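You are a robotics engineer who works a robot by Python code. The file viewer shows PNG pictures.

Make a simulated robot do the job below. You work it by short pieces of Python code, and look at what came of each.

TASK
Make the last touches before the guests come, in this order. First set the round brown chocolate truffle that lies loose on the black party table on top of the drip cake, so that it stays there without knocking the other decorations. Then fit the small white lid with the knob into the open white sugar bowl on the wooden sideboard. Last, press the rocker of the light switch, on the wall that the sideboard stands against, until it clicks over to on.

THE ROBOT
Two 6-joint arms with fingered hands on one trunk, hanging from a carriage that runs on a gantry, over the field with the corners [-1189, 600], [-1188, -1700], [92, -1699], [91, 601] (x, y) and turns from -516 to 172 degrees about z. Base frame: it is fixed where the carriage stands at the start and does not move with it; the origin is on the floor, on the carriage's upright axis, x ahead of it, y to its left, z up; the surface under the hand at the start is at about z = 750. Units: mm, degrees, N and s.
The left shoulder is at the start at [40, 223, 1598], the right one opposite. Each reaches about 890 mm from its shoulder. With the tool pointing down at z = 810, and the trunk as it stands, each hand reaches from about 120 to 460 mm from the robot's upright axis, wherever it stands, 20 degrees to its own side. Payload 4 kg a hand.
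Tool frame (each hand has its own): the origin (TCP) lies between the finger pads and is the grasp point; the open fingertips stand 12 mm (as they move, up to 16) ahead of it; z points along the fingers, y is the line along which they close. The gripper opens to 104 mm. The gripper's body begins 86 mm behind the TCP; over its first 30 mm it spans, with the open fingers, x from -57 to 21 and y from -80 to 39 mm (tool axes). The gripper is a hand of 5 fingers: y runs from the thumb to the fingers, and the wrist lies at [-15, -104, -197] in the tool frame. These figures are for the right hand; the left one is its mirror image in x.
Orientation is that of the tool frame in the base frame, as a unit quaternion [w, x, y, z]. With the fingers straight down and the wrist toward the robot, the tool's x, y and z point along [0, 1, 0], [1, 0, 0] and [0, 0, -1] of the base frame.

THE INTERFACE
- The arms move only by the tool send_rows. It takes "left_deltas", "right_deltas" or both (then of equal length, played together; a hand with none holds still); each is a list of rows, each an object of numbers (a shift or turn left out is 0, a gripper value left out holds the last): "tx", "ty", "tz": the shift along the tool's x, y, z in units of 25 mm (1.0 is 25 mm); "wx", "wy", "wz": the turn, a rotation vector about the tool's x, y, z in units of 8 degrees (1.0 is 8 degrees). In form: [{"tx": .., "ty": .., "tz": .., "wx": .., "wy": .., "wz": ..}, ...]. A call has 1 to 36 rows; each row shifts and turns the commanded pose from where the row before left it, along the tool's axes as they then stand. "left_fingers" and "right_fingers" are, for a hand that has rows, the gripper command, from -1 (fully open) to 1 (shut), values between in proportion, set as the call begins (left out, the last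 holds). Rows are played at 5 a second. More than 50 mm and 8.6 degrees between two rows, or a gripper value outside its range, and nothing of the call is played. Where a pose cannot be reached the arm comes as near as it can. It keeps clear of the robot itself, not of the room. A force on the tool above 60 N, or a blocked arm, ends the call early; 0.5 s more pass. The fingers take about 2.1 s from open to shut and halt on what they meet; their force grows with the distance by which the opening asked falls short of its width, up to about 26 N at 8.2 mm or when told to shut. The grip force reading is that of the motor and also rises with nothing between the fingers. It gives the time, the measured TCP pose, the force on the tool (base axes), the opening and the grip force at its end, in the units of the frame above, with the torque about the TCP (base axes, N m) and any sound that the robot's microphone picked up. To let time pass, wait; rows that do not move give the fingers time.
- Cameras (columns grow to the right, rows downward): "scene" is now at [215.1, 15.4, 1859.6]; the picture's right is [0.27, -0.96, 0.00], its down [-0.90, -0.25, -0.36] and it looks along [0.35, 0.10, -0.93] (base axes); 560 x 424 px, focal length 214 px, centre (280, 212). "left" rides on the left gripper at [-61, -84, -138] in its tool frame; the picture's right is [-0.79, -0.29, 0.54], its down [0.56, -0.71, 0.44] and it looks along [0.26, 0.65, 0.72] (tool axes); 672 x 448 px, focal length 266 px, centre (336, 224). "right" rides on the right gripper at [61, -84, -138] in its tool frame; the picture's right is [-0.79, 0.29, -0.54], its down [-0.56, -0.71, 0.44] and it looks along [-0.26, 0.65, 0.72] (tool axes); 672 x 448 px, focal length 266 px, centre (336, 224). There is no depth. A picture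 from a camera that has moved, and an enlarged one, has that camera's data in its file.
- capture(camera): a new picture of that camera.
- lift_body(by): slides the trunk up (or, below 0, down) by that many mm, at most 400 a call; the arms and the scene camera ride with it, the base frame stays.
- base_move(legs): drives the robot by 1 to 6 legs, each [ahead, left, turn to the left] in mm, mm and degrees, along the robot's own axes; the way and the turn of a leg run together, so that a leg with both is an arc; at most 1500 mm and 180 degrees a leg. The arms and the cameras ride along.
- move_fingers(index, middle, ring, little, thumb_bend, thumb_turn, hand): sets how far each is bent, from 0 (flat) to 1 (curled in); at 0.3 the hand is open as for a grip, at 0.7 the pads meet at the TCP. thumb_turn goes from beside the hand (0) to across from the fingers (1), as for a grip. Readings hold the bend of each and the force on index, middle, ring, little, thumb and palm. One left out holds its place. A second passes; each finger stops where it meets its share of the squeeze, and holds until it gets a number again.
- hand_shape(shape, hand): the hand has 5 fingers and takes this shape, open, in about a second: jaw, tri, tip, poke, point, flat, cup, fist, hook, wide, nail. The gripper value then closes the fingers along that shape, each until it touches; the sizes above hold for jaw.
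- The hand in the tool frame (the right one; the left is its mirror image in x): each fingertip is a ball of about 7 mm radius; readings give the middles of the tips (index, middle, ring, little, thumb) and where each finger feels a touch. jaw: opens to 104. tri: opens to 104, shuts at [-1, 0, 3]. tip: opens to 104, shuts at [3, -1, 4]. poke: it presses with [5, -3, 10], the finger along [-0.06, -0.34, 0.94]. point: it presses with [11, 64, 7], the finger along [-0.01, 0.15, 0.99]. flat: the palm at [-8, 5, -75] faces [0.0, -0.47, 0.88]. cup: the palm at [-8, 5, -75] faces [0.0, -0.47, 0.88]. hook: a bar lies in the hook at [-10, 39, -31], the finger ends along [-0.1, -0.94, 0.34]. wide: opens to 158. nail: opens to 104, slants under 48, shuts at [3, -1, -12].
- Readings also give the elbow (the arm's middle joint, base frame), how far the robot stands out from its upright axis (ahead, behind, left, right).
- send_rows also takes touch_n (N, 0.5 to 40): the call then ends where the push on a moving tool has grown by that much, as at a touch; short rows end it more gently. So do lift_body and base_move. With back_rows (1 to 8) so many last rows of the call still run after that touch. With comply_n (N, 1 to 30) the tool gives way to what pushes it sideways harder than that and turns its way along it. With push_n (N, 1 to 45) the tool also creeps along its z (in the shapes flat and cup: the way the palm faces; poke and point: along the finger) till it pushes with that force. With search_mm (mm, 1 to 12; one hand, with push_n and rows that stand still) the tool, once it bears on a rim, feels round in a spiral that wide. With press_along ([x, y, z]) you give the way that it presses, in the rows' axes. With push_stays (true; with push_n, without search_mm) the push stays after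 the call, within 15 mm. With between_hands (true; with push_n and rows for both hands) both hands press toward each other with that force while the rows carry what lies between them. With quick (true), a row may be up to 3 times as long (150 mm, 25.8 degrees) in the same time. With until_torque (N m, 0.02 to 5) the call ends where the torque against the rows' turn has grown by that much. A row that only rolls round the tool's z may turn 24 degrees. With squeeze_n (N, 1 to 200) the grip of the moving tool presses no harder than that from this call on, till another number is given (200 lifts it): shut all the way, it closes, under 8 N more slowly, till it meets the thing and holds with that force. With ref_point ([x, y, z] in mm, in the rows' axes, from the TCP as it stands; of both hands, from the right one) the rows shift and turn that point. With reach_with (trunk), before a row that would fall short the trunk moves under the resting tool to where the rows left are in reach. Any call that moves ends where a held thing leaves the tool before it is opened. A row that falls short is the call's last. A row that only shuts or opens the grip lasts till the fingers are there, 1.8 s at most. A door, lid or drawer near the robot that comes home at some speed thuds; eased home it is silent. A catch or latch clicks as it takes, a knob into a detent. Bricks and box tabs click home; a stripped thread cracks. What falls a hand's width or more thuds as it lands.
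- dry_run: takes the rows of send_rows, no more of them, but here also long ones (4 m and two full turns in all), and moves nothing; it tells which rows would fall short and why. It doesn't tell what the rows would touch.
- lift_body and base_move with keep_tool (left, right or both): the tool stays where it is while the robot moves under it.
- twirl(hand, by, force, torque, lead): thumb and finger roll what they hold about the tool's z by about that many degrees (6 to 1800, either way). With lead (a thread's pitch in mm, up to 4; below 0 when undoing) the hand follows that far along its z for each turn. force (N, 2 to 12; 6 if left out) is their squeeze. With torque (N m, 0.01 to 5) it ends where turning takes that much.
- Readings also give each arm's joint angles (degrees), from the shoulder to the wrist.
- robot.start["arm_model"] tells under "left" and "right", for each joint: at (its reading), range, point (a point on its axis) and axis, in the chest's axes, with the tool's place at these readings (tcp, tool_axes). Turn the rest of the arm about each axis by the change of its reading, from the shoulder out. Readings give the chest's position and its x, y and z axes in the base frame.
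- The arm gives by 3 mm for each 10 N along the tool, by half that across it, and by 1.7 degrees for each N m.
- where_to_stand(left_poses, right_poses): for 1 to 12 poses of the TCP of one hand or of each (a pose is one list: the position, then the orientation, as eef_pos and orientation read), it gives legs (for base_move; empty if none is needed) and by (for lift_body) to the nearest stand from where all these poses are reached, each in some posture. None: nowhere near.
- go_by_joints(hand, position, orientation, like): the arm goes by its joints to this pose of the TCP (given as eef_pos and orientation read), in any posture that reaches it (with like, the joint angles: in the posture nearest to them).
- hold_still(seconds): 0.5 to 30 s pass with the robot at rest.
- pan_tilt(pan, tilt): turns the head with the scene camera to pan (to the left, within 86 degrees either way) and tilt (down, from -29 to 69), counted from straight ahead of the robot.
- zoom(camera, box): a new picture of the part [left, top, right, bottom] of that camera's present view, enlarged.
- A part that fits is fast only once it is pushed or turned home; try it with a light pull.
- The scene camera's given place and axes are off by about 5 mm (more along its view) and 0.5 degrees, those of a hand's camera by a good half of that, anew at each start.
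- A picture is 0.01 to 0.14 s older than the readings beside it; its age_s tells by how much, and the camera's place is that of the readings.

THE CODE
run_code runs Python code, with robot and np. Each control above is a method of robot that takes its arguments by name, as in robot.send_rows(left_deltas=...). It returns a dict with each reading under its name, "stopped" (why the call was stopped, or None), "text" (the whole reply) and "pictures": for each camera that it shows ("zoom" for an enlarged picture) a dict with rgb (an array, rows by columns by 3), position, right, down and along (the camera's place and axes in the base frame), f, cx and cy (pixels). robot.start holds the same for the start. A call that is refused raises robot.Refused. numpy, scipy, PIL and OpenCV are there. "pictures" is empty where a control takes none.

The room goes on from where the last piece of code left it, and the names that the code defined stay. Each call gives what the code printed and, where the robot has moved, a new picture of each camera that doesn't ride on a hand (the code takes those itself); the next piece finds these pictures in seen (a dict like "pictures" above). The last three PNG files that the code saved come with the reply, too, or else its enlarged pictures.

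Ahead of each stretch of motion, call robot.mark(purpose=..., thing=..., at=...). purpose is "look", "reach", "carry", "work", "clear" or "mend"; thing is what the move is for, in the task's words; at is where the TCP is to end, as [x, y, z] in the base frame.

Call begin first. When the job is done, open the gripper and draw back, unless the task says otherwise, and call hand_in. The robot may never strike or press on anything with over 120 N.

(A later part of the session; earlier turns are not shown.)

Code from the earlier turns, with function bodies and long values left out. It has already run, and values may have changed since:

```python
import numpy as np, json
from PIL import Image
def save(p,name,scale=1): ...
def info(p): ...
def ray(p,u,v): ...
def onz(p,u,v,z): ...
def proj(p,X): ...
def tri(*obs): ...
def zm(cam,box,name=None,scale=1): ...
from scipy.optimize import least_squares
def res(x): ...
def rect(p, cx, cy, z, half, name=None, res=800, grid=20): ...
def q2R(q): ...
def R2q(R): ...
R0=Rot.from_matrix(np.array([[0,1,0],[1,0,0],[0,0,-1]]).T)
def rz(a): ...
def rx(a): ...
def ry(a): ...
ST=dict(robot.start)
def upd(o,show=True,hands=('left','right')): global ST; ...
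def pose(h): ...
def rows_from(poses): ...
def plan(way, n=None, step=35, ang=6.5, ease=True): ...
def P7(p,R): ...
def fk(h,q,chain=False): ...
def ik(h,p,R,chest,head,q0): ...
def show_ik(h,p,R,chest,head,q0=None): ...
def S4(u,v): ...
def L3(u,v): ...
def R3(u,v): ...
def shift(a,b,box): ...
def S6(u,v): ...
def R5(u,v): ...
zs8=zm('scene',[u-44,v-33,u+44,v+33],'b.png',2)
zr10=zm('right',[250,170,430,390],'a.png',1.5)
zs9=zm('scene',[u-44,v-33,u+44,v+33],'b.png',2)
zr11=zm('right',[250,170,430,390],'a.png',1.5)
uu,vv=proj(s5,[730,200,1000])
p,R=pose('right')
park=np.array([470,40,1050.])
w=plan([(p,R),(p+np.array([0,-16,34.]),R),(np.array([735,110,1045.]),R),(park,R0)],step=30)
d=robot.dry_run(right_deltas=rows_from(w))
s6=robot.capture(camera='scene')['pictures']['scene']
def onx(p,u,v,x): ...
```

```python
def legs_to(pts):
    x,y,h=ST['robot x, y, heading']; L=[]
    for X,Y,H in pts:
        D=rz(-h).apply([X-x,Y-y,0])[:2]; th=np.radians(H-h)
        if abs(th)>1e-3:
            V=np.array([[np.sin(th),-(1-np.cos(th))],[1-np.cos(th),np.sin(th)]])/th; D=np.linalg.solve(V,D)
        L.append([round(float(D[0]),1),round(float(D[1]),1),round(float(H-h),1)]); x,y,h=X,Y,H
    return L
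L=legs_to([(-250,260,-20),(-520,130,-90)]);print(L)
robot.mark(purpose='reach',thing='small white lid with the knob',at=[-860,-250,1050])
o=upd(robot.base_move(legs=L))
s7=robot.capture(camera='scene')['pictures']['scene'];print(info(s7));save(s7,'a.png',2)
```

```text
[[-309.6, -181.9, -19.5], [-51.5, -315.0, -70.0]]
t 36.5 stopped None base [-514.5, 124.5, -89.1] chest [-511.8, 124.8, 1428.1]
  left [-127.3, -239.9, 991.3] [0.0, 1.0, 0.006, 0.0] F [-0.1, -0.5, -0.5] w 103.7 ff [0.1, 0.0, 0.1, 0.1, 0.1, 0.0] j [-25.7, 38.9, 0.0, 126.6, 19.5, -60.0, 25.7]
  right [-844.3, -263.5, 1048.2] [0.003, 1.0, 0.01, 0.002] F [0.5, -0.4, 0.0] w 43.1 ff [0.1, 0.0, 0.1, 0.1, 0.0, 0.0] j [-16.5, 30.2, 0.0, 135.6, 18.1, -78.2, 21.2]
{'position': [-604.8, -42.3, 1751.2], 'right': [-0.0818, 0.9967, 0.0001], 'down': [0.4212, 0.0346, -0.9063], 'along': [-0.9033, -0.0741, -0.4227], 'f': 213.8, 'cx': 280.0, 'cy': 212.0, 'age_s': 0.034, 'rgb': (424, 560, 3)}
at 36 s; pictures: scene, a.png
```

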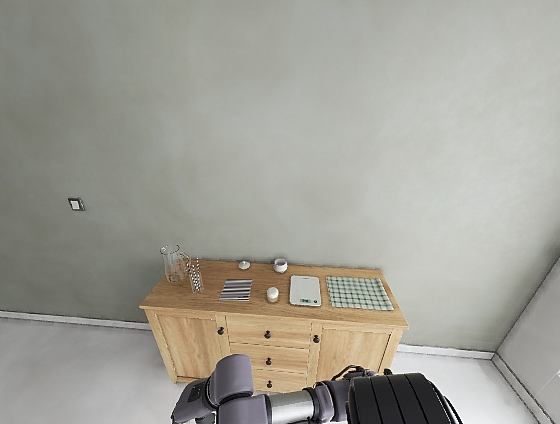

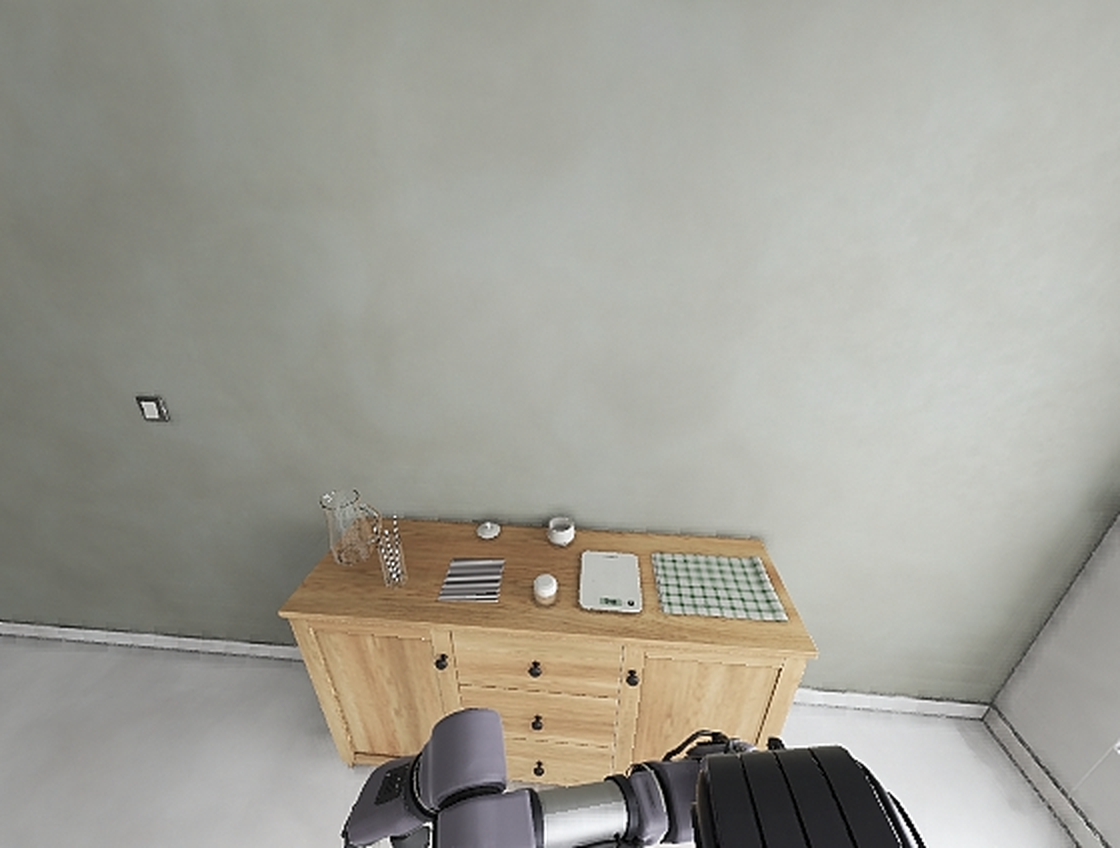

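```python
zs14=zm('scene',[228,245,300,299],'a.png',2)
zs15=zm('scene',[130,225,330,335],'b.png',2)
zs16=zm('scene',[58,190,98,220],'c.png',1.5)
print('corner',tri((s6,1101/2,561/2),(s7,279/2,611/2)))
print('switch',tri((s6,1098/2,378/2),(s7,151/2,409/2)))
```

```text
corner (array([-1377.9,  -860.6,   798.2]), [9.9, 9.9])
switch (array([-1739.9, -1427.7,  1216.7]), [7.6, 7.6])
at 36 s; pictures: a.png, b.png, c.png
```

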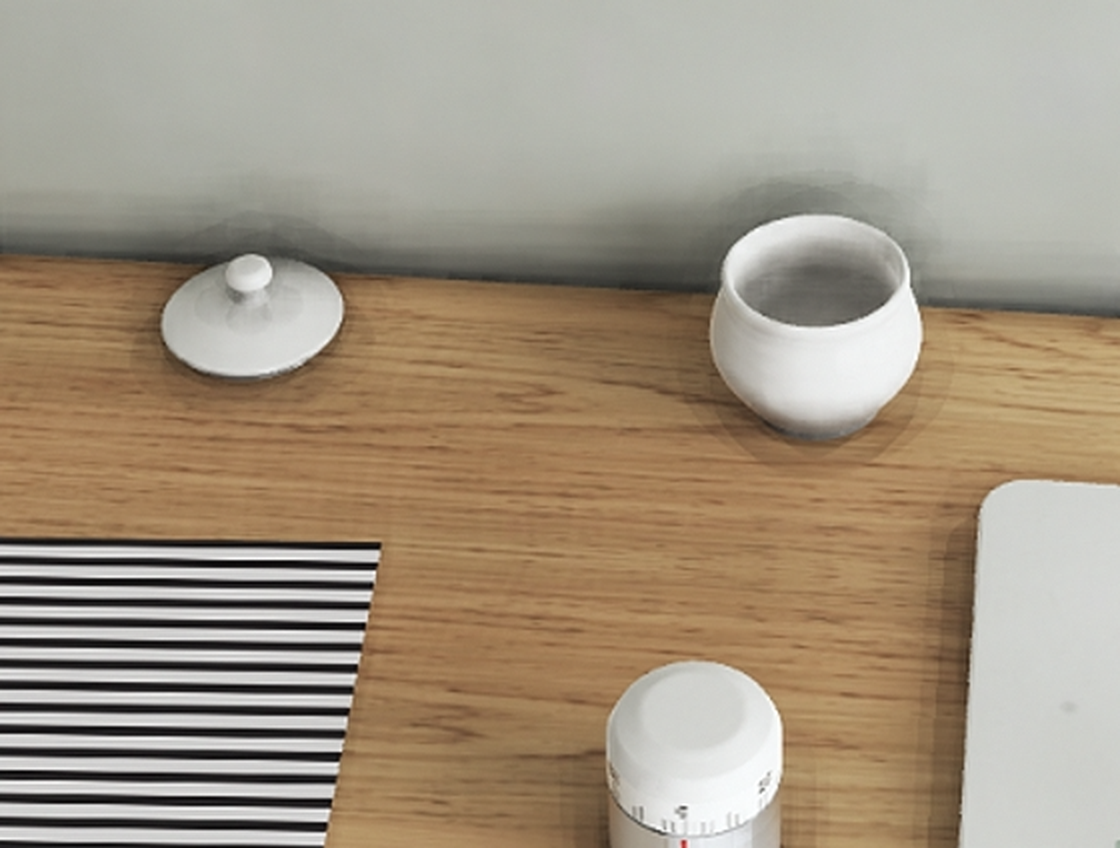

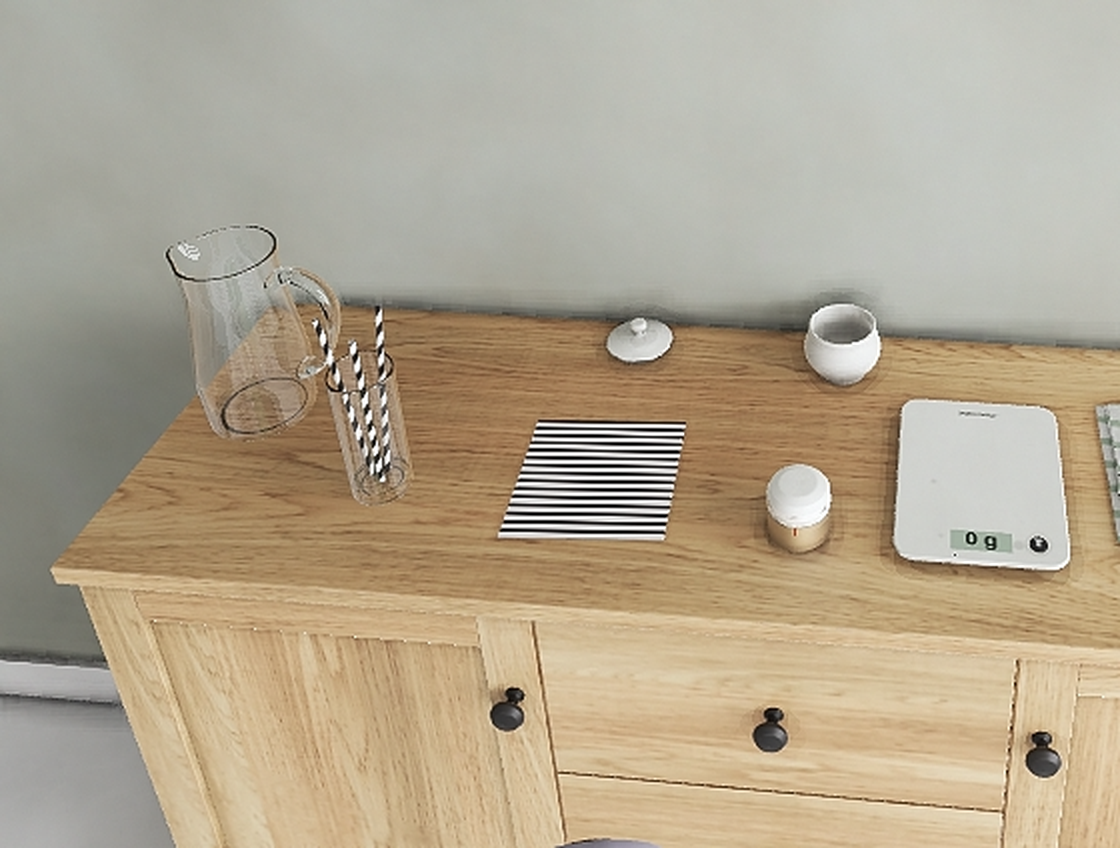

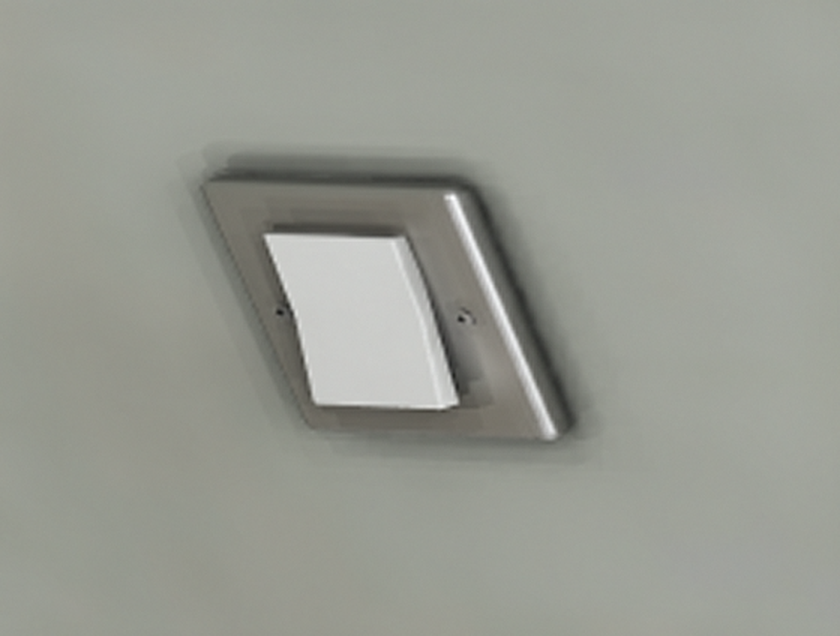

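```python
for uv in [(100,646),(280,658),(900,714)]: print('wall foot',onz(s7,uv[0]/2,uv[1]/2,0).round())
for zt in (780,800):
    print(zt,'back edge',onz(zs14,500/2,278/2,zt).round(),'front',onz(zs15,560/2,607/2,zt).round(),'lid',onz(zs14,253/2,318/2,zt+8).round(),'bowl foot',onz(zs14,818/2,412/2,zt).round(),'timer',onz(zs15,797/2,528/2,zt).round(),'jug',onz(zs15,262/2,405/2,zt).round(),'straws',onz(zs15,381/2,480/2,zt).round())
c=onz(zs14,253/2,318/2,798);o_=np.array(zs14['position']);dep=(c-o_)@np.array(zs14['along']);sc_=dep/zs14['f']/2
print('mm/px',sc_,'lid d',182*sc_,'knob d',46*sc_,'rim d',189*sc_*0.97,'inner',165*sc_*.97)
for ch,hd in (([-1180,-500,1430],-180),([-1180,-450,1430],-180),([-1180,-400,1430],-180),([-1180,-450,1380],-180),([-1180,-400,1430],-170),([-1180,-300,1400],-165)):
    for P in ([-1745,-370,825],[-1745,-135,890]):
        show_ik('right',P,rz(180)*R0,ch,hd,[10,10,0,80,10,-50,0])
```

```text
wall foot [-1774. -2254.     0.]
wall foot [-1785. -1391.     0.]
wall foot [-1757.  1210.     0.]
780 back edge [-1818.  -284.   780.] front [-1389.  -375.   780.] lid [-1771.  -387.   788.] bowl foot [-1739.  -131.   780.] timer [-1502.  -160.   780.] jug [-1632.  -802.   780.] straws [-1531.  -614.   780.]
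800 back edge [-1793.  -279.   800.] front [-1373.  -368.   800.] lid [-1747.  -380.   808.] bowl foot [-1716.  -129.   800.] timer [-1484.  -158.   800.] jug [-1610.  -786.   800.] straws [-1512.  -602.   800.]
mm/px 0.44222637547154975 lid d 80.48520033582206 knob d 20.34241327169129 rim d 81.07336141519922 inner 70.77833139422154
right [-1745  -370   825] chest [-1180, -500, 1430] -180 q [ 16. -15.   0.  58. -23. -39.  13.] err 0.0 elbow [-1342.  -367.  1120.] wrist [-1640.  -355.  1022.]
right [-1745  -135   890] chest [-1180, -500, 1430] -180 q [ 15.  12.   0.  76.  14. -54.  -4.] err 0.0 elbow [-1335.  -204.  1112.] wrist [-1641.  -120.  1087.]
right [-1745  -370   825] chest [-1180, -450, 1430] -180 q [ 18. -20.   0.  53. -32. -37.  20.] err 0.0 elbow [-1347.  -343.  1130.] wrist [-1640.  -355.  1022.]
right [-1745  -135   890] chest [-1180, -450, 1430] -180 q [ 14.   6.   0.  78.   7. -55.  -1.] err 0.0 elbow [-1332.  -192.  1105.] wrist [-1641.  -120.  1087.]
right [-1745  -370   825] chest [-1180, -400, 1430] -180 q [ 20. -23.   0.  44. -42. -34.  30.] err 3.7 elbow [-1358.  -311.  1143.] wrist [-1642.  -351.  1020.]
right [-1745  -135   890] chest [-1180, -400, 1430] -180 q [ 14.  -1.   0.  79.  -1. -56.   0.] err 0.0 elbow [-1330.  -181.  1103.] wrist [-1641.  -120.  1087.]
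right [-1745  -370   825] chest [-1180, -450, 1380] -180 q [ 15. -22.   0.  66. -29. -46.  12.] err 0.0 elbow [-1332.  -358.  1081.] wrist [-1640.  -355.  1022.]
right [-1745  -135   890] chest [-1180, -450, 1380] -180 q [ 14.   7.   0.  87.   7. -64.  -0.] err 0.0 elbow [-1332.  -188.  1056.] wrist [-1641.  -120.  1087.]
right [-1745  -370   825] chest [-1180, -400, 1430] -170 q [ 14. -17.   0.  59. -35. -40.  30.] err 0.0 elbow [-1346.  -306.  1118.] wrist [-1640.  -355.  1022.]
right [-1745  -135   890] chest [-1180, -400, 1430] -170 q [  4.  11.   0.  88.   4. -56.  12.] err 0.0 elbow [-1324.  -135.  1095.] wrist [-1640.  -120.  1087.]
right [-1745  -370   825] chest [-1180, -300, 1400] -165 q [ 16. -23.   0.  56. -47. -44.  41.] err 0.0 elbow [-1356.  -255.  1105.] wrist [-1640.  -355.  1022.]
right [-1745  -135   890] chest [-1180, -300, 1400] -165 q [  3.   1.   0.  96.  -9. -63.  17.] err 0.0 elbow [-1327.  -100.  1058.] wrist [-1640.  -120.  1087.]
at 36 s; pictures: none, as the robot has not moved
```

```python
def RL(pitch,yaw=0,roll=0): return rz(180+yaw)*rx(roll)*ry(-pitch)*R0
print(RL(20).as_matrix().round(2))
for ch,hd in (([-1110,40,1430],-180),([-1150,40,1430],-180),([-1150,80,1430],-180),([-1150,0,1430],-190)):
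    for P in ([-1747,-380,830],[-1716,-129,895]):
        show_ik('left',P,RL(20),ch,hd,[10,10,0,80,10,-50,0])
```

```text
[[-0.   -0.94 -0.34]
 [-1.   -0.    0.  ]
 [-0.    0.34 -0.94]]
left [-1747  -380   830] chest [-1110, 40, 1430] -180 q [ 30.  16.   0.  37.  58. -17. -50.] err 0.0 elbow [-1340.  -280.  1158.] wrist [-1581.  -395.   980.]
left [-1716  -129   895] chest [-1110, 40, 1430] -180 q [ 11. -12.   0.  71. -20. -26.   9.] err 0.0 elbow [-1244.  -110.  1106.] wrist [-1550.  -144.  1045.]
left [-1747  -380   830] chest [-1150, 40, 1430] -180 q [ 18.  17.   0.  54.  45. -19. -32.] err 0.0 elbow [-1319.  -283.  1125.] wrist [-1581.  -395.   980.]
left [-1716  -129   895] chest [-1150, 40, 1430] -180 q [  4. -14.   0.  80. -18. -28.   5.] err 0.0 elbow [-1243.  -101.  1099.] wrist [-1550.  -144.  1045.]
left [-1747  -380   830] chest [-1150, 80, 1430] -180 q [ 21.  21.   0.  48.  61. -20. -46.] err 0.0 elbow [-1334.  -268.  1142.] wrist [-1581.  -395.   980.]
left [-1716  -129   895] chest [-1150, 80, 1430] -180 q [  4.  -9.   0.  82. -10. -29.   2.] err 0.0 elbow [-1243.   -92.  1092.] wrist [-1550.  -144.  1045.]
left [-1747  -380   830] chest [-1150, 0, 1430] -190 q [  4.  21.   0.  64.  20. -13.   2.] err 0.0 elbow [-1300.  -324.  1111.] wrist [-1581.  -395.   980.]
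left [-1716  -129   895] chest [-1150, 0, 1430] -190 q [ -1. -10.   0.  84. -30. -28.  24.] err 0.0 elbow [-1240.  -150.  1091.] wrist [-1550.  -144.  1045.]
at 36 s; pictures: none, as the robot has not moved
```

```python
for ch,hd in (([-1140,-30,1430],-200),([-1140,20,1430],-195),([-1150,0,1430],-200),([-1160,150,1400],-180)):
  for yw in (0,):
    for P in ([-1747,-380,830],[-1716,-129,895]):
        show_ik('left',P,RL(20,yw),ch,hd,[10,10,0,80,10,-50,0])
```

```text
left [-1747  -380   830] chest [-1140, -30, 1430] -200 q [ -6.  27.   0.  60. -33.  -4.  68.] err 3.4 elbow [-1304.  -374.  1122.] wrist [-1584.  -396.   983.]
left [-1716  -129   895] chest [-1140, -30, 1430] -200 q [ -5.  -4.   0.  86. -39. -31.  42.] err 0.0 elbow [-1246.  -204.  1085.] wrist [-1550.  -144.  1045.]
left [-1747  -380   830] chest [-1140, 20, 1430] -195 q [-0. 27.  0. 62. 20. -9. 11.] err 0.0 elbow [-1305.  -327.  1122.] wrist [-1581.  -395.   980.]
left [-1716  -129   895] chest [-1140, 20, 1430] -195 q [ -4.  -2.   0.  87. -28. -30.  32.] err 0.0 elbow [-1240.  -171.  1085.] wrist [-1550.  -144.  1045.]
left [-1747  -380   830] chest [-1150, 0, 1430] -200 q [ -8.  30.   0.  61. -20.  -3.  57.] err 5.5 elbow [-1310.  -360.  1130.] wrist [-1586.  -398.   984.]
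left [-1716  -129   895] chest [-1150, 0, 1430] -200 q [ -8.  -0.   0.  90. -35. -31.  41.] err 0.0 elbow [-1245.  -200.  1085.] wrist [-1550.  -144.  1045.]
left [-1747  -380   830] chest [-1160, 150, 1400] -180 q [ 23.  29.   0.  46.  73. -25. -54.] err 0.0 elbow [-1345.  -242.  1135.] wrist [-1581.  -395.   980.]
left [-1716  -129   895] chest [-1160, 150, 1400] -180 q [  2.   1.   0.  92.   1. -36.   0.] err 0.0 elbow [-1240.   -81.  1057.] wrist [-1550.  -144.  1045.]
at 36 s; pictures: none, as the robot has not moved
```

```python
for ch,hd in (([-1150,70,1350],-187),([-1150,110,1350],-183)):
    for P in ([-1747,-380,830],[-1716,-129,895],[-1716,-129,950]):
        show_ik('left',P,RL(18,0),ch,hd,[10,10,0,80,10,-50,0])
L=legs_to([(-1150,90,-186)]);print(L)
x,y,h=ST['robot x, y, heading']
for f in np.linspace(0,1,7):
    a,l_,t=np.array(L[0])*f; th=np.radians(t)
    V=np.array([[np.sin(th),-(1-np.cos(th))],[1-np.cos(th),np.sin(th)]])/th if f>0 else np.eye(2)
    b=np.array([x,y,0])+rz(h).apply(np.r_[V@[a,l_],0]);H=h+t
    print(b.round(),round(H),'L',(b+rz(H).apply([430,400,990])).round(),'R',(b+rz(H).apply([430,-360,1050])).round())
```

```text
left [-1747  -380   830] chest [-1150, 70, 1350] -187 q [  3.  31.   0.  76.  31. -26.  -0.] err 0.0 elbow [-1285.  -316.  1057.] wrist [-1587.  -395.   985.]
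left [-1716  -129   895] chest [-1150, 70, 1350] -187 q [  0.  -4.   0. 102. -11. -48.   8.] err 0.0 elbow [-1244.  -117.  1007.] wrist [-1556.  -144.  1050.]
left [-1716  -129   950] chest [-1150, 70, 1350] -187 q [  2.  -5.   0. 110. -10. -58.   6.] err 0.0 elbow [-1257.  -111.  1009.] wrist [-1556.  -144.  1105.]
left [-1747  -380   830] chest [-1150, 110, 1350] -183 q [ 11.  30.   0.  69.  43. -29. -16.] err 0.0 elbow [-1298.  -279.  1065.] wrist [-1587.  -395.   985.]
left [-1716  -129   895] chest [-1150, 110, 1350] -183 q [  2.  -2.   0. 100.  -5. -48.   3.] err 0.0 elbow [-1246.   -97.  1008.] wrist [-1556.  -144.  1050.]
left [-1716  -129   950] chest [-1150, 110, 1350] -183 q [  5.  -2.   0. 109.  -5. -58.   2.] err 0.0 elbow [-1259.   -94.  1010.] wrist [-1556.  -144.  1105.]
[[556.2, -455.9, -96.9]]
[-514.  124.    0.] -89 L [-108. -299.  990.] R [-868. -311. 1050.]
[-601.   42.    0.] -105 L [-328. -478.  990.] R [-1062.  -278.  1050.]
[-707.  -13.    0.] -121 L [-590. -588.  990.] R [-1239.  -192.  1050.]
[-825.  -36.    0.] -138 L [-872. -621.  990.] R [-1385.   -60.  1050.]
[-944.  -25.    0.] -154 L [-1152.  -575.   990.] R [-1489.   107.  1050.]
[-1055.    18.     0.] -170 L [-1408.  -452.   990.] R [-1542.   296.  1050.]
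[-1150.    90.     0.] -186 L [-1619.  -263.   990.] R [-1540.   493.  1050.]
at 36 s; pictures: none, as the robot has not moved
```

```python
L=legs_to([(-1160,120,-184)]);print(L)
robot.mark(purpose='reach',thing='small white lid with the knob',at=[-1555,-233,990])
o=upd(robot.base_move(legs=L))
o=upd(robot.pan_tilt(pan=25,tilt=52),False)
s8=robot.capture(camera='scene')['pictures']['scene'];print(info(s8));save(s8,'a.png',2)
l4=robot.capture(camera='left')['pictures']['left'];save(l4,'b.png',1.5)
```

```text
[[530.3, -495.4, -94.9]]
t 40.9 stopped None base [-1160.8, 110.1, 176.9] chest [-1164.1, 112.3, 1428.5]
  left [-1555.9, -248.1, 989.1] [0.001, -0.687, 0.727, 0.0] F [0.4, 0.3, -0.4] w 103.7 ff [0.1, 0.0, 0.0, 0.0, 0.0, 0.1] j [-25.7, 38.9, 0.0, 126.6, 19.5, -60.0, 25.7]
  right [-1528.1, 470.2, 1048.6] [-0.003, -0.69, 0.724, 0.001] F [0.7, -0.1, 0.2] w 43.1 ff [0.0, 0.0, 0.0, 0.1, 0.0, 0.0] j [-16.5, 30.2, 0.0, 135.6, 18.1, -78.2, 21.2]
{'position': [-1395.0, 92.3, 1709.9], 'right': [-0.3703, 0.9289, 0.0], 'down': [0.7312, 0.2915, -0.6167], 'along': [-0.5729, -0.2284, -0.7872], 'f': 213.8, 'cx': 280.0, 'cy': 212.0, 'age_s': 0.046, 'rgb': (424, 560, 3)}
at 43 s; pictures: scene, a.png, b.png
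```

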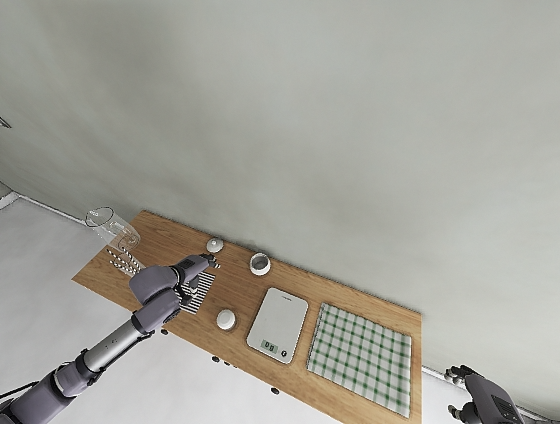

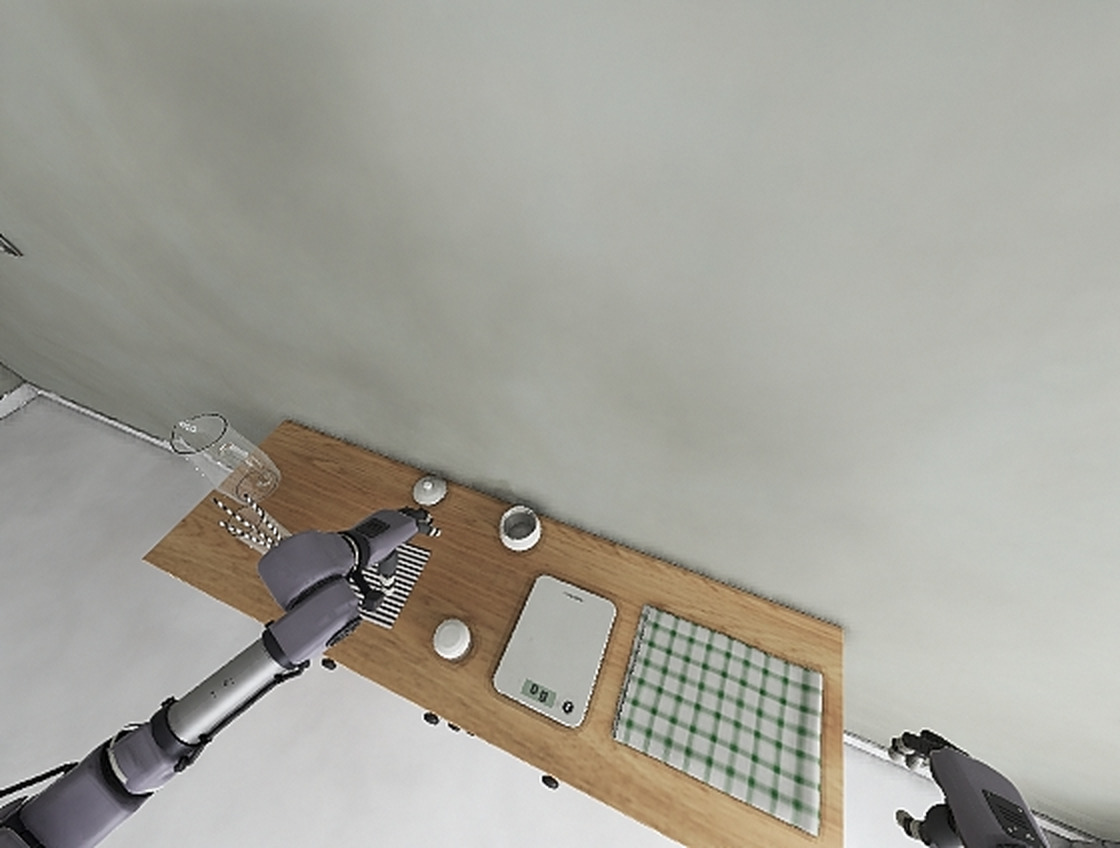

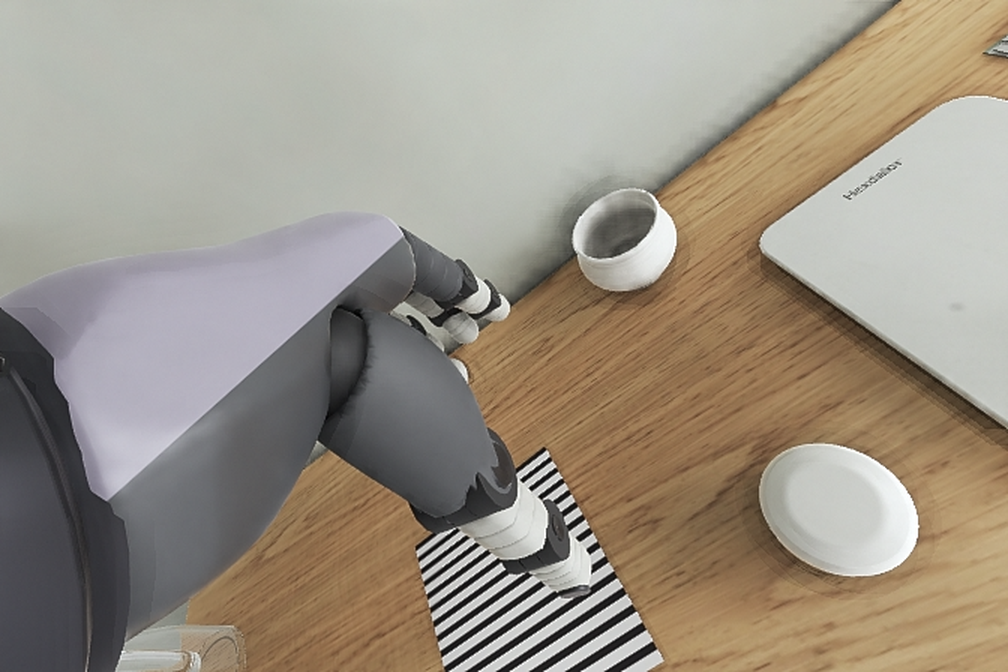

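```python
zs17=zm('scene',[196,231,236,261],'a.png',1.5)
zs18=zm('scene',[240,249,280,279],'b.png',1.5)
zl4=zm('left',[356,118,476,198],'c.png',1.5)
```

```text
at 43 s; pictures: a.png, b.png, c.png
```

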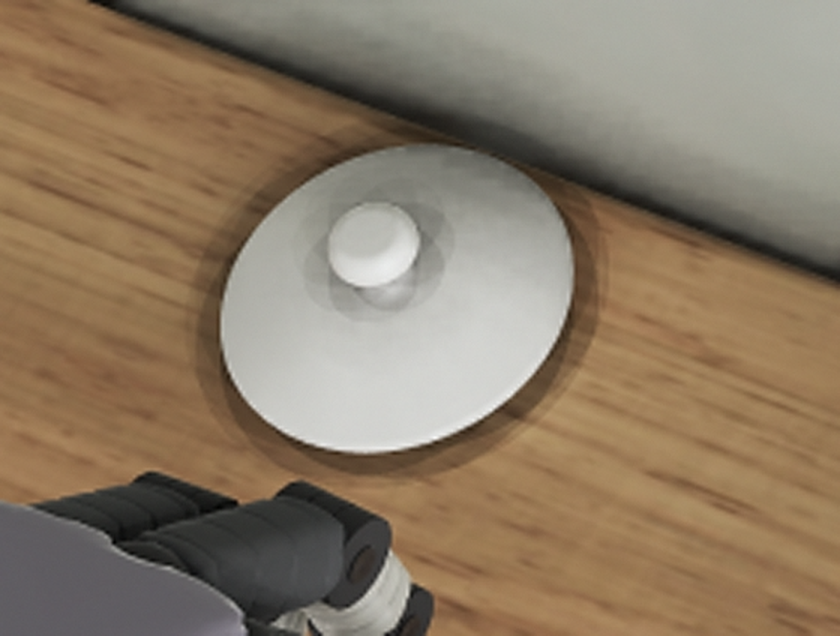

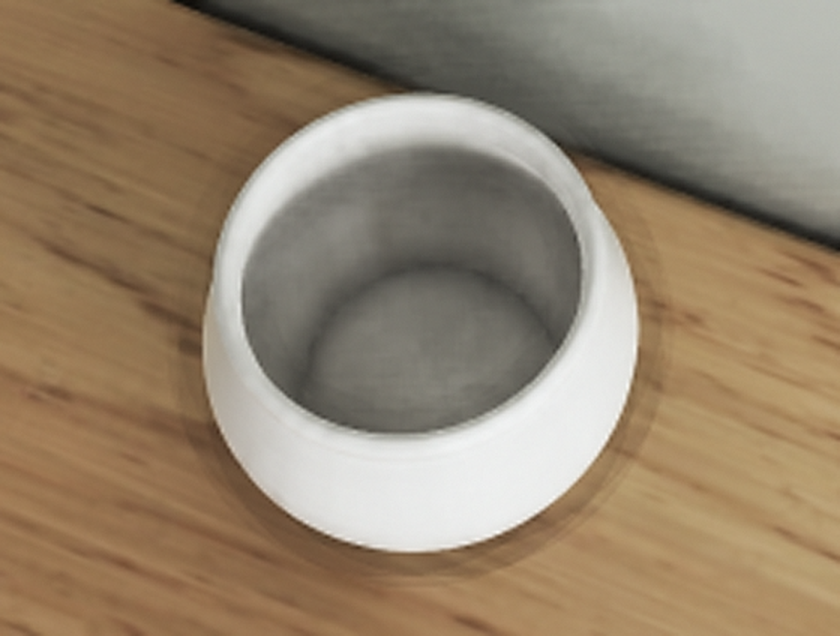

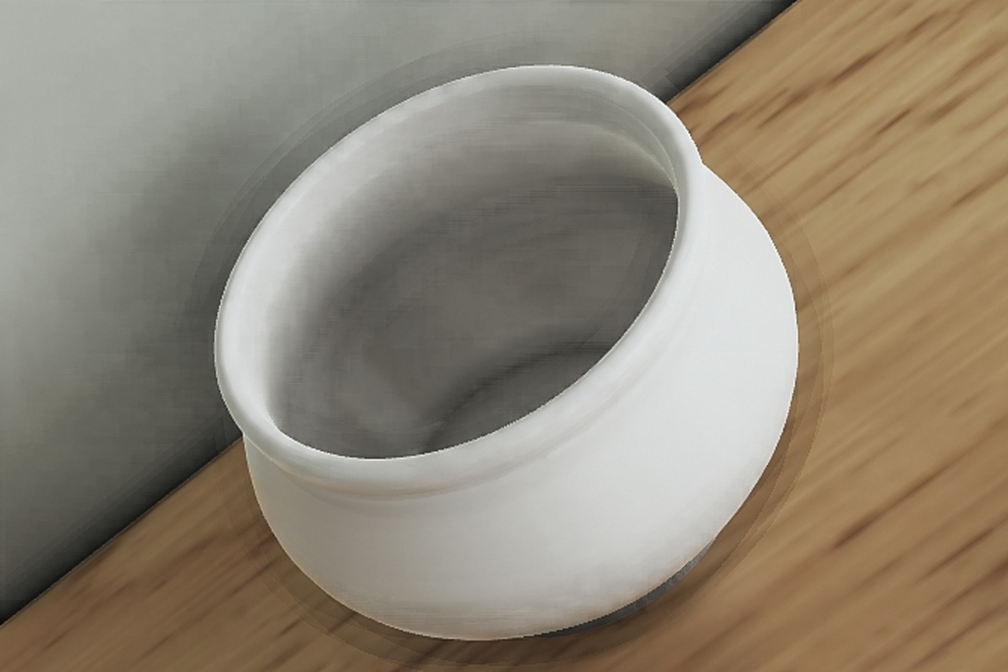

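```python
def fitc(sets,x0,fixz=None,fixr=None):
    def res(x):
        z_=x[2] if fixz is None else fixz; r_=x[3] if fixr is None else fixr
        out=[]
        for pic,sc,pts in sets:
            for u,v in pts:
                P=onz(pic,u/sc,v/sc,z_); out.append(np.hypot(P[0]-x[0],P[1]-x[1])-r_)
        return out
    o=least_squares(res,x0); return o.x.round(1),np.round(np.abs(o.fun).max(),2)
rimA=(zs18,1.5,[(425,93),(330,115),(250,182),(216,265),(222,350),(285,425),(375,452),(480,428),(570,355),(603,260),(570,165),(505,110)])
rimB=(zl4,1.5,[(550,65),(440,85),(330,155),(245,255),(215,350),(243,432),(340,478),(480,455),(620,368),(695,240),(700,160),(640,88)])
rimC=(zs14,2,[(815,214),(750,232),(720,270),(745,315),(815,334),(885,315),(910,275),(880,232)])
print('rim A+B',fitc([rimA,rimB],[-1716,-129,860,40]),'all',fitc([rimA,rimB,rimC],[-1716,-129,860,40]),'A+C',fitc([rimA,rimC],[-1716,-129,860,40]))
lidA=(zs17,1.5,[(435,143),(340,163),(255,230),(220,320),(255,412),(360,453),(470,422),(550,345),(575,265),(530,175)])
lidC=(zs14,2,[(161,322),(185,283),(290,260),(335,285),(344,312),(315,355),(245,376),(185,360)])
print('lid',fitc([lidA,lidC],[-1747,-380,808,40]))
print('knob',tri((zs17,374/1.5,245/1.5),(zs14,249/2,273/2)))
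print('napkin',tri((s8,432/2,551/2),(zs14,381/2,543/2)),tri((s8,432/2,551/2),(l4,546/1.5,448/1.5)),tri((s8,391/2,629/2),(l4,663/1.5,662/1.5),(zs15,665/2,540/2)))
for zt in (790,800): print('edge',onz(zs17,90/1.5,0,zt).round(),onz(zs17,839/1.5,280/1.5,zt).round(),onz(zs18,839/1.5,250/1.5,zt).round(),onz(zl4,0,625/1.5,zt).round(),onz(zl4,797/1.5,0,zt).round())
```

```text
rim A+B (array([-1727.8,  -135. ,   869.9,    38.5]), np.float64(2.42)) all (array([-1730.1,  -134.3,   864.7,    39.3]), np.float64(4.82)) A+C (array([-1729.4,  -134.2,   862.4,    39.4]), np.float64(2.92))
lid (array([-1750.8,  -383.2,   807. ,    39.9]), np.float64(3.14))
knob (array([-1749.6,  -382.1,   831.3]), [1.6, 1.6])
napkin (array([-1624.4,  -300.3,   799.5]), [1.3, 1.3]) (array([-1622.1,  -297.3,   811.6]), [0.9, 0.9]) (array([-1461.5,  -291. ,   797.1]), [2.6, 3.4, 3.2])
edge [-1800.  -508.   790.] [-1799.  -301.   790.] [-1798.   -68.   790.] [-1809.  -234.   790.] [-1807.   -39.   790.]
edge [-1795.  -501.   800.] [-1795.  -296.   800.] [-1793.   -67.   800.] [-1799.  -232.   800.] [-1797.   -44.   800.]
at 43 s; pictures: none, as the robot has not moved
```

```python
pc=np.array([766.3,176.4,971.9]);Rc=q2R([-0.139,0.599,0.782,0.103])
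for nm,a,b in (('PIP43',(zs9,620/2,253/2),(zr11,577/1.5,52/1.5)),('DIP43',(zs9,563/2,305/2),(zr11,507/1.5,143/1.5)),('PIP18',(zs8,623/2,292/2),(zr10,562/1.5,100/1.5))):
    X,e=tri(a,b);print(nm,Rc.inv().apply(X-pc).round(1),e)
# single-ray estimates on the plane x=+19
for nm,uv in (('PIP43',(577,52)),('DIP43',(507,143)),('tip43',(490,210))):
    o_,d_=ray(zr11,uv[0]/1.5,uv[1]/1.5);oo=Rc.inv().apply(o_-pc);dd=Rc.inv().apply(d_)
    print(nm,[(oo+dd*(xx-oo[0])/dd[0]).round(1) for xx in (8,16,19)])
zc=zm('scene',[190,228,240,266]);
rect(zs17,-1750,-383,807,60,'a.png',grid=10)
save(zs14,'b.png',1)
im=Image.fromarray(zs14['rgb'][110:200,70:190].astype('uint8')).resize((1080,810),Image.BICUBIC);im.save('b.png')
```

```text
PIP43 [ 19.4  37.  -42.8] [0.4, 0.4]
DIP43 [ 14.1  37.4 -12.2] [1.5, 1.5]
PIP18 [ 17.9  26.  -40.2] [0.2, 0.2]
PIP43 [array([  8.,  71., -16.]), array([ 16. ,  47.3, -34.3]), array([ 19. ,  38.5, -41.2])]
DIP43 [array([ 8. , 53.1,  6.1]), array([ 16. ,  32.2, -15.5]), array([ 19. ,  24.3, -23.7])]
tip43 [array([ 8. , 27.1,  0.2]), array([ 16. ,  10.2, -20.6]), array([ 19. ,   3.8, -28.4])]
at 43 s; pictures: a.png, b.png
```

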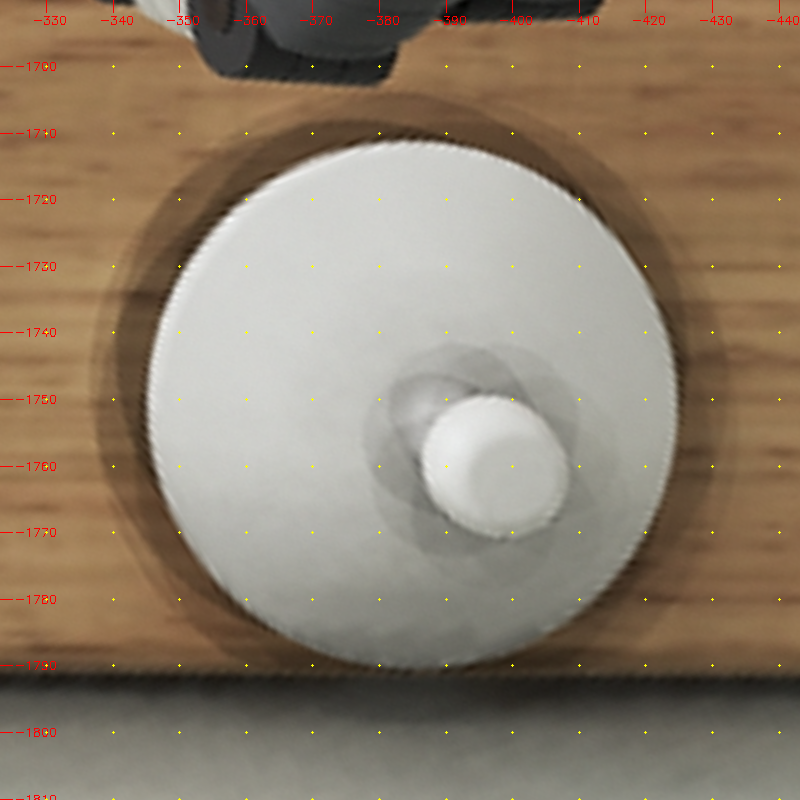

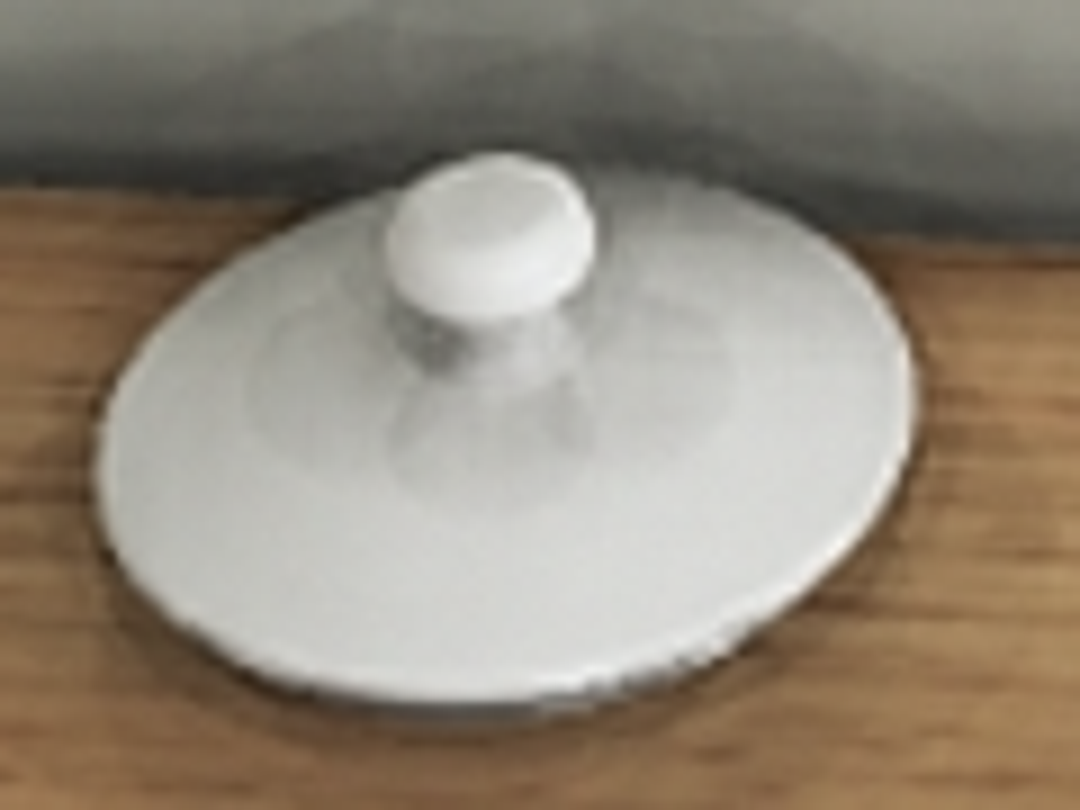

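```python
RK=RL(8,0)
for P in ([-1750,-383,832],[-1729,-135,897],[-1729,-135,930]):
    show_ik('left',P,RK,[-1164,112,1348],176.9,[10,10,0,80,10,-50,0])
preK=np.array([-1722,-383,832+60+80.])
show_ik('left',preK,RK,[-1164,112,1428],176.9,[10,10,0,80,10,-50,0])
w=plan([pose('left'),(preK,RK)],step=28)
d=robot.dry_run(left_deltas=rows_from(w));print(len(w),d['text'][:200])
if 'every row is in reach' in d['text']:
    robot.mark(purpose='reach',thing='small white lid with the knob',at=[-1750,-383,832])
    upd(robot.hand_shape(shape='tri',hand='left'),False)
    o=upd(robot.send_rows(left_deltas=rows_from(w),left_fingers=0.33),hands=['left'])
    print(o['left_fingertips'])
    l5=robot.capture(camera='left')['pictures']['left'];save(l5,'a.png',1.5)
    PL5=pose('left')
    u,v=proj(l5,[-1750,-383,820]);zl5=zm('left',[u-60,v-40,u+60,v+40],'b.png',1.5)
```

```text
left [-1750  -383   832] chest [-1164, 112, 1348] 176.9 q [ 14.  31.   0.  69.  38. -41. -12.] err 0.0 elbow [-1327.  -281.  1070.] wrist [-1619.  -398.  1013.]
left [-1729  -135   897] chest [-1164, 112, 1348] 176.9 q [  8.  -0.   0. 100.  -3. -63.   3.] err 0.0 elbow [-1292.  -104.  1011.] wrist [-1598.  -150.  1078.]
left [-1729  -135   930] chest [-1164, 112, 1348] 176.9 q [  9.  -0.   0. 104.  -2. -69.   3.] err 0.0 elbow [-1301.  -103.  1013.] wrist [-1598.  -150.  1111.]
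left [-1722.  -383.   972.] chest [-1164, 112, 1428] 176.9 q [  5.  39.   0.  87.  38. -47.   1.] err 0.0 elbow [-1280.  -322.  1164.] wrist [-1591.  -398.  1153.]
12 every row is in reach
left fingertips at the last pose, as now bent (base frame): [[-1780.0, -372.0, 977.0], [-1781.0, -393.0, 976.0], [-1781.0, -414.0, 980.0], [-1774.0, -438.0, 997.0], [-1664.0, -38
t 47.0 stopped None base [-1160.9, 110.4, 176.9] chest [-1164.5, 112.7, 1428.5]
  left [-1723.0, -382.1, 973.5] [0.049, 0.706, -0.704, -0.048] F [0.1, -0.6, 1.1] w 34.9 ff [0.1, 0.1, 0.0, 0.0, 0.0, 0.0] j [4.9, 39.0, 0.0, 86.5, 37.5, -47.3, 1.8]
[[-8.1, 23.8, 4.2], [10.3, 23.7, 4.3], [26.3, -6.7, -54.7], [42.1, -10.1, -60.5], [0.3, -25.8, 3.1]]
at 47 s; pictures: scene, a.png, b.png
```

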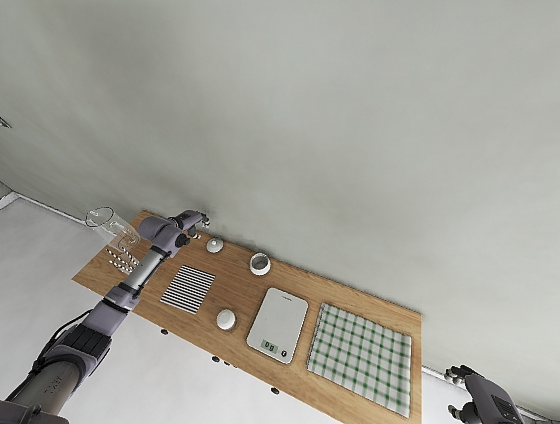

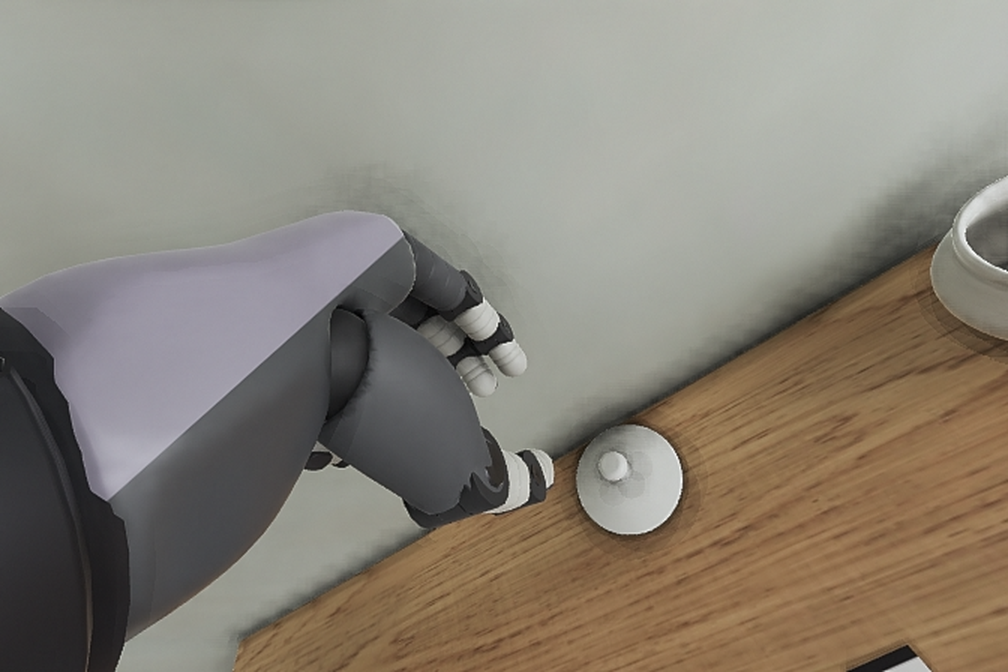

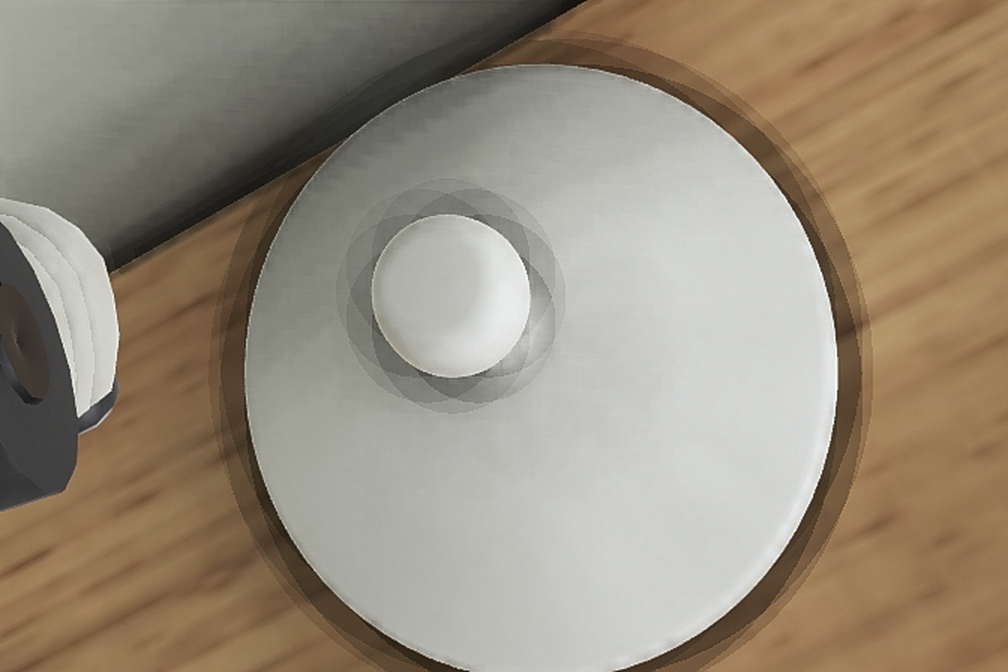

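```python
o=upd(robot.lift_body(by=-80),hands=['left'])
PL6=pose('left');FT6=o['left_fingertips']
l6=robot.capture(camera='left')['pictures']['left']
u,v=proj(l6,[-1750,-383,820]);print(u,v);zl6=zm('left',[295,215,457,370],'a.png',2)
s9=robot.capture(camera='scene')['pictures']['scene']
u,v=proj(s9,[-1740,-383,850]);zs19=zm('scene',[u-28,v-21,u+28,v+21],'b.png',2)
for t in FT6:
    X=PL6[0]+PL6[1].apply(t);print((proj(zl6,X)*2).round(),(proj(zs19,X)*2).round())
print('knob',(proj(zl6,[-1750,-383,831])*2).round(),(proj(zs19,[-1750,-383,831])*2).round())
```

```text
t 48.5 stopped None base [-1161.0, 110.4, 176.9] chest [-1163.8, 111.9, 1348.1]
  left [-1723.8, -383.6, 895.1] [0.049, 0.706, -0.704, -0.048] F [0.3, -0.2, 0.0] w 34.9 ff [0.1, 0.1, 0.0, 0.1, 0.0, 0.1] j [4.8, 39.2, 0.0, 86.7, 37.6, -47.4, 1.9]
382.1764317302025 288.41560661758336
[473. 174.] [555. 289.]
[354. 256.] [480. 263.]
[-107.  402.] [218. 230.]
[-292.  513.] [128. 206.]
[550. 593.] [390. 480.]
knob [673. 396.] [609. 434.]
at 49 s; pictures: scene, a.png, b.png
```

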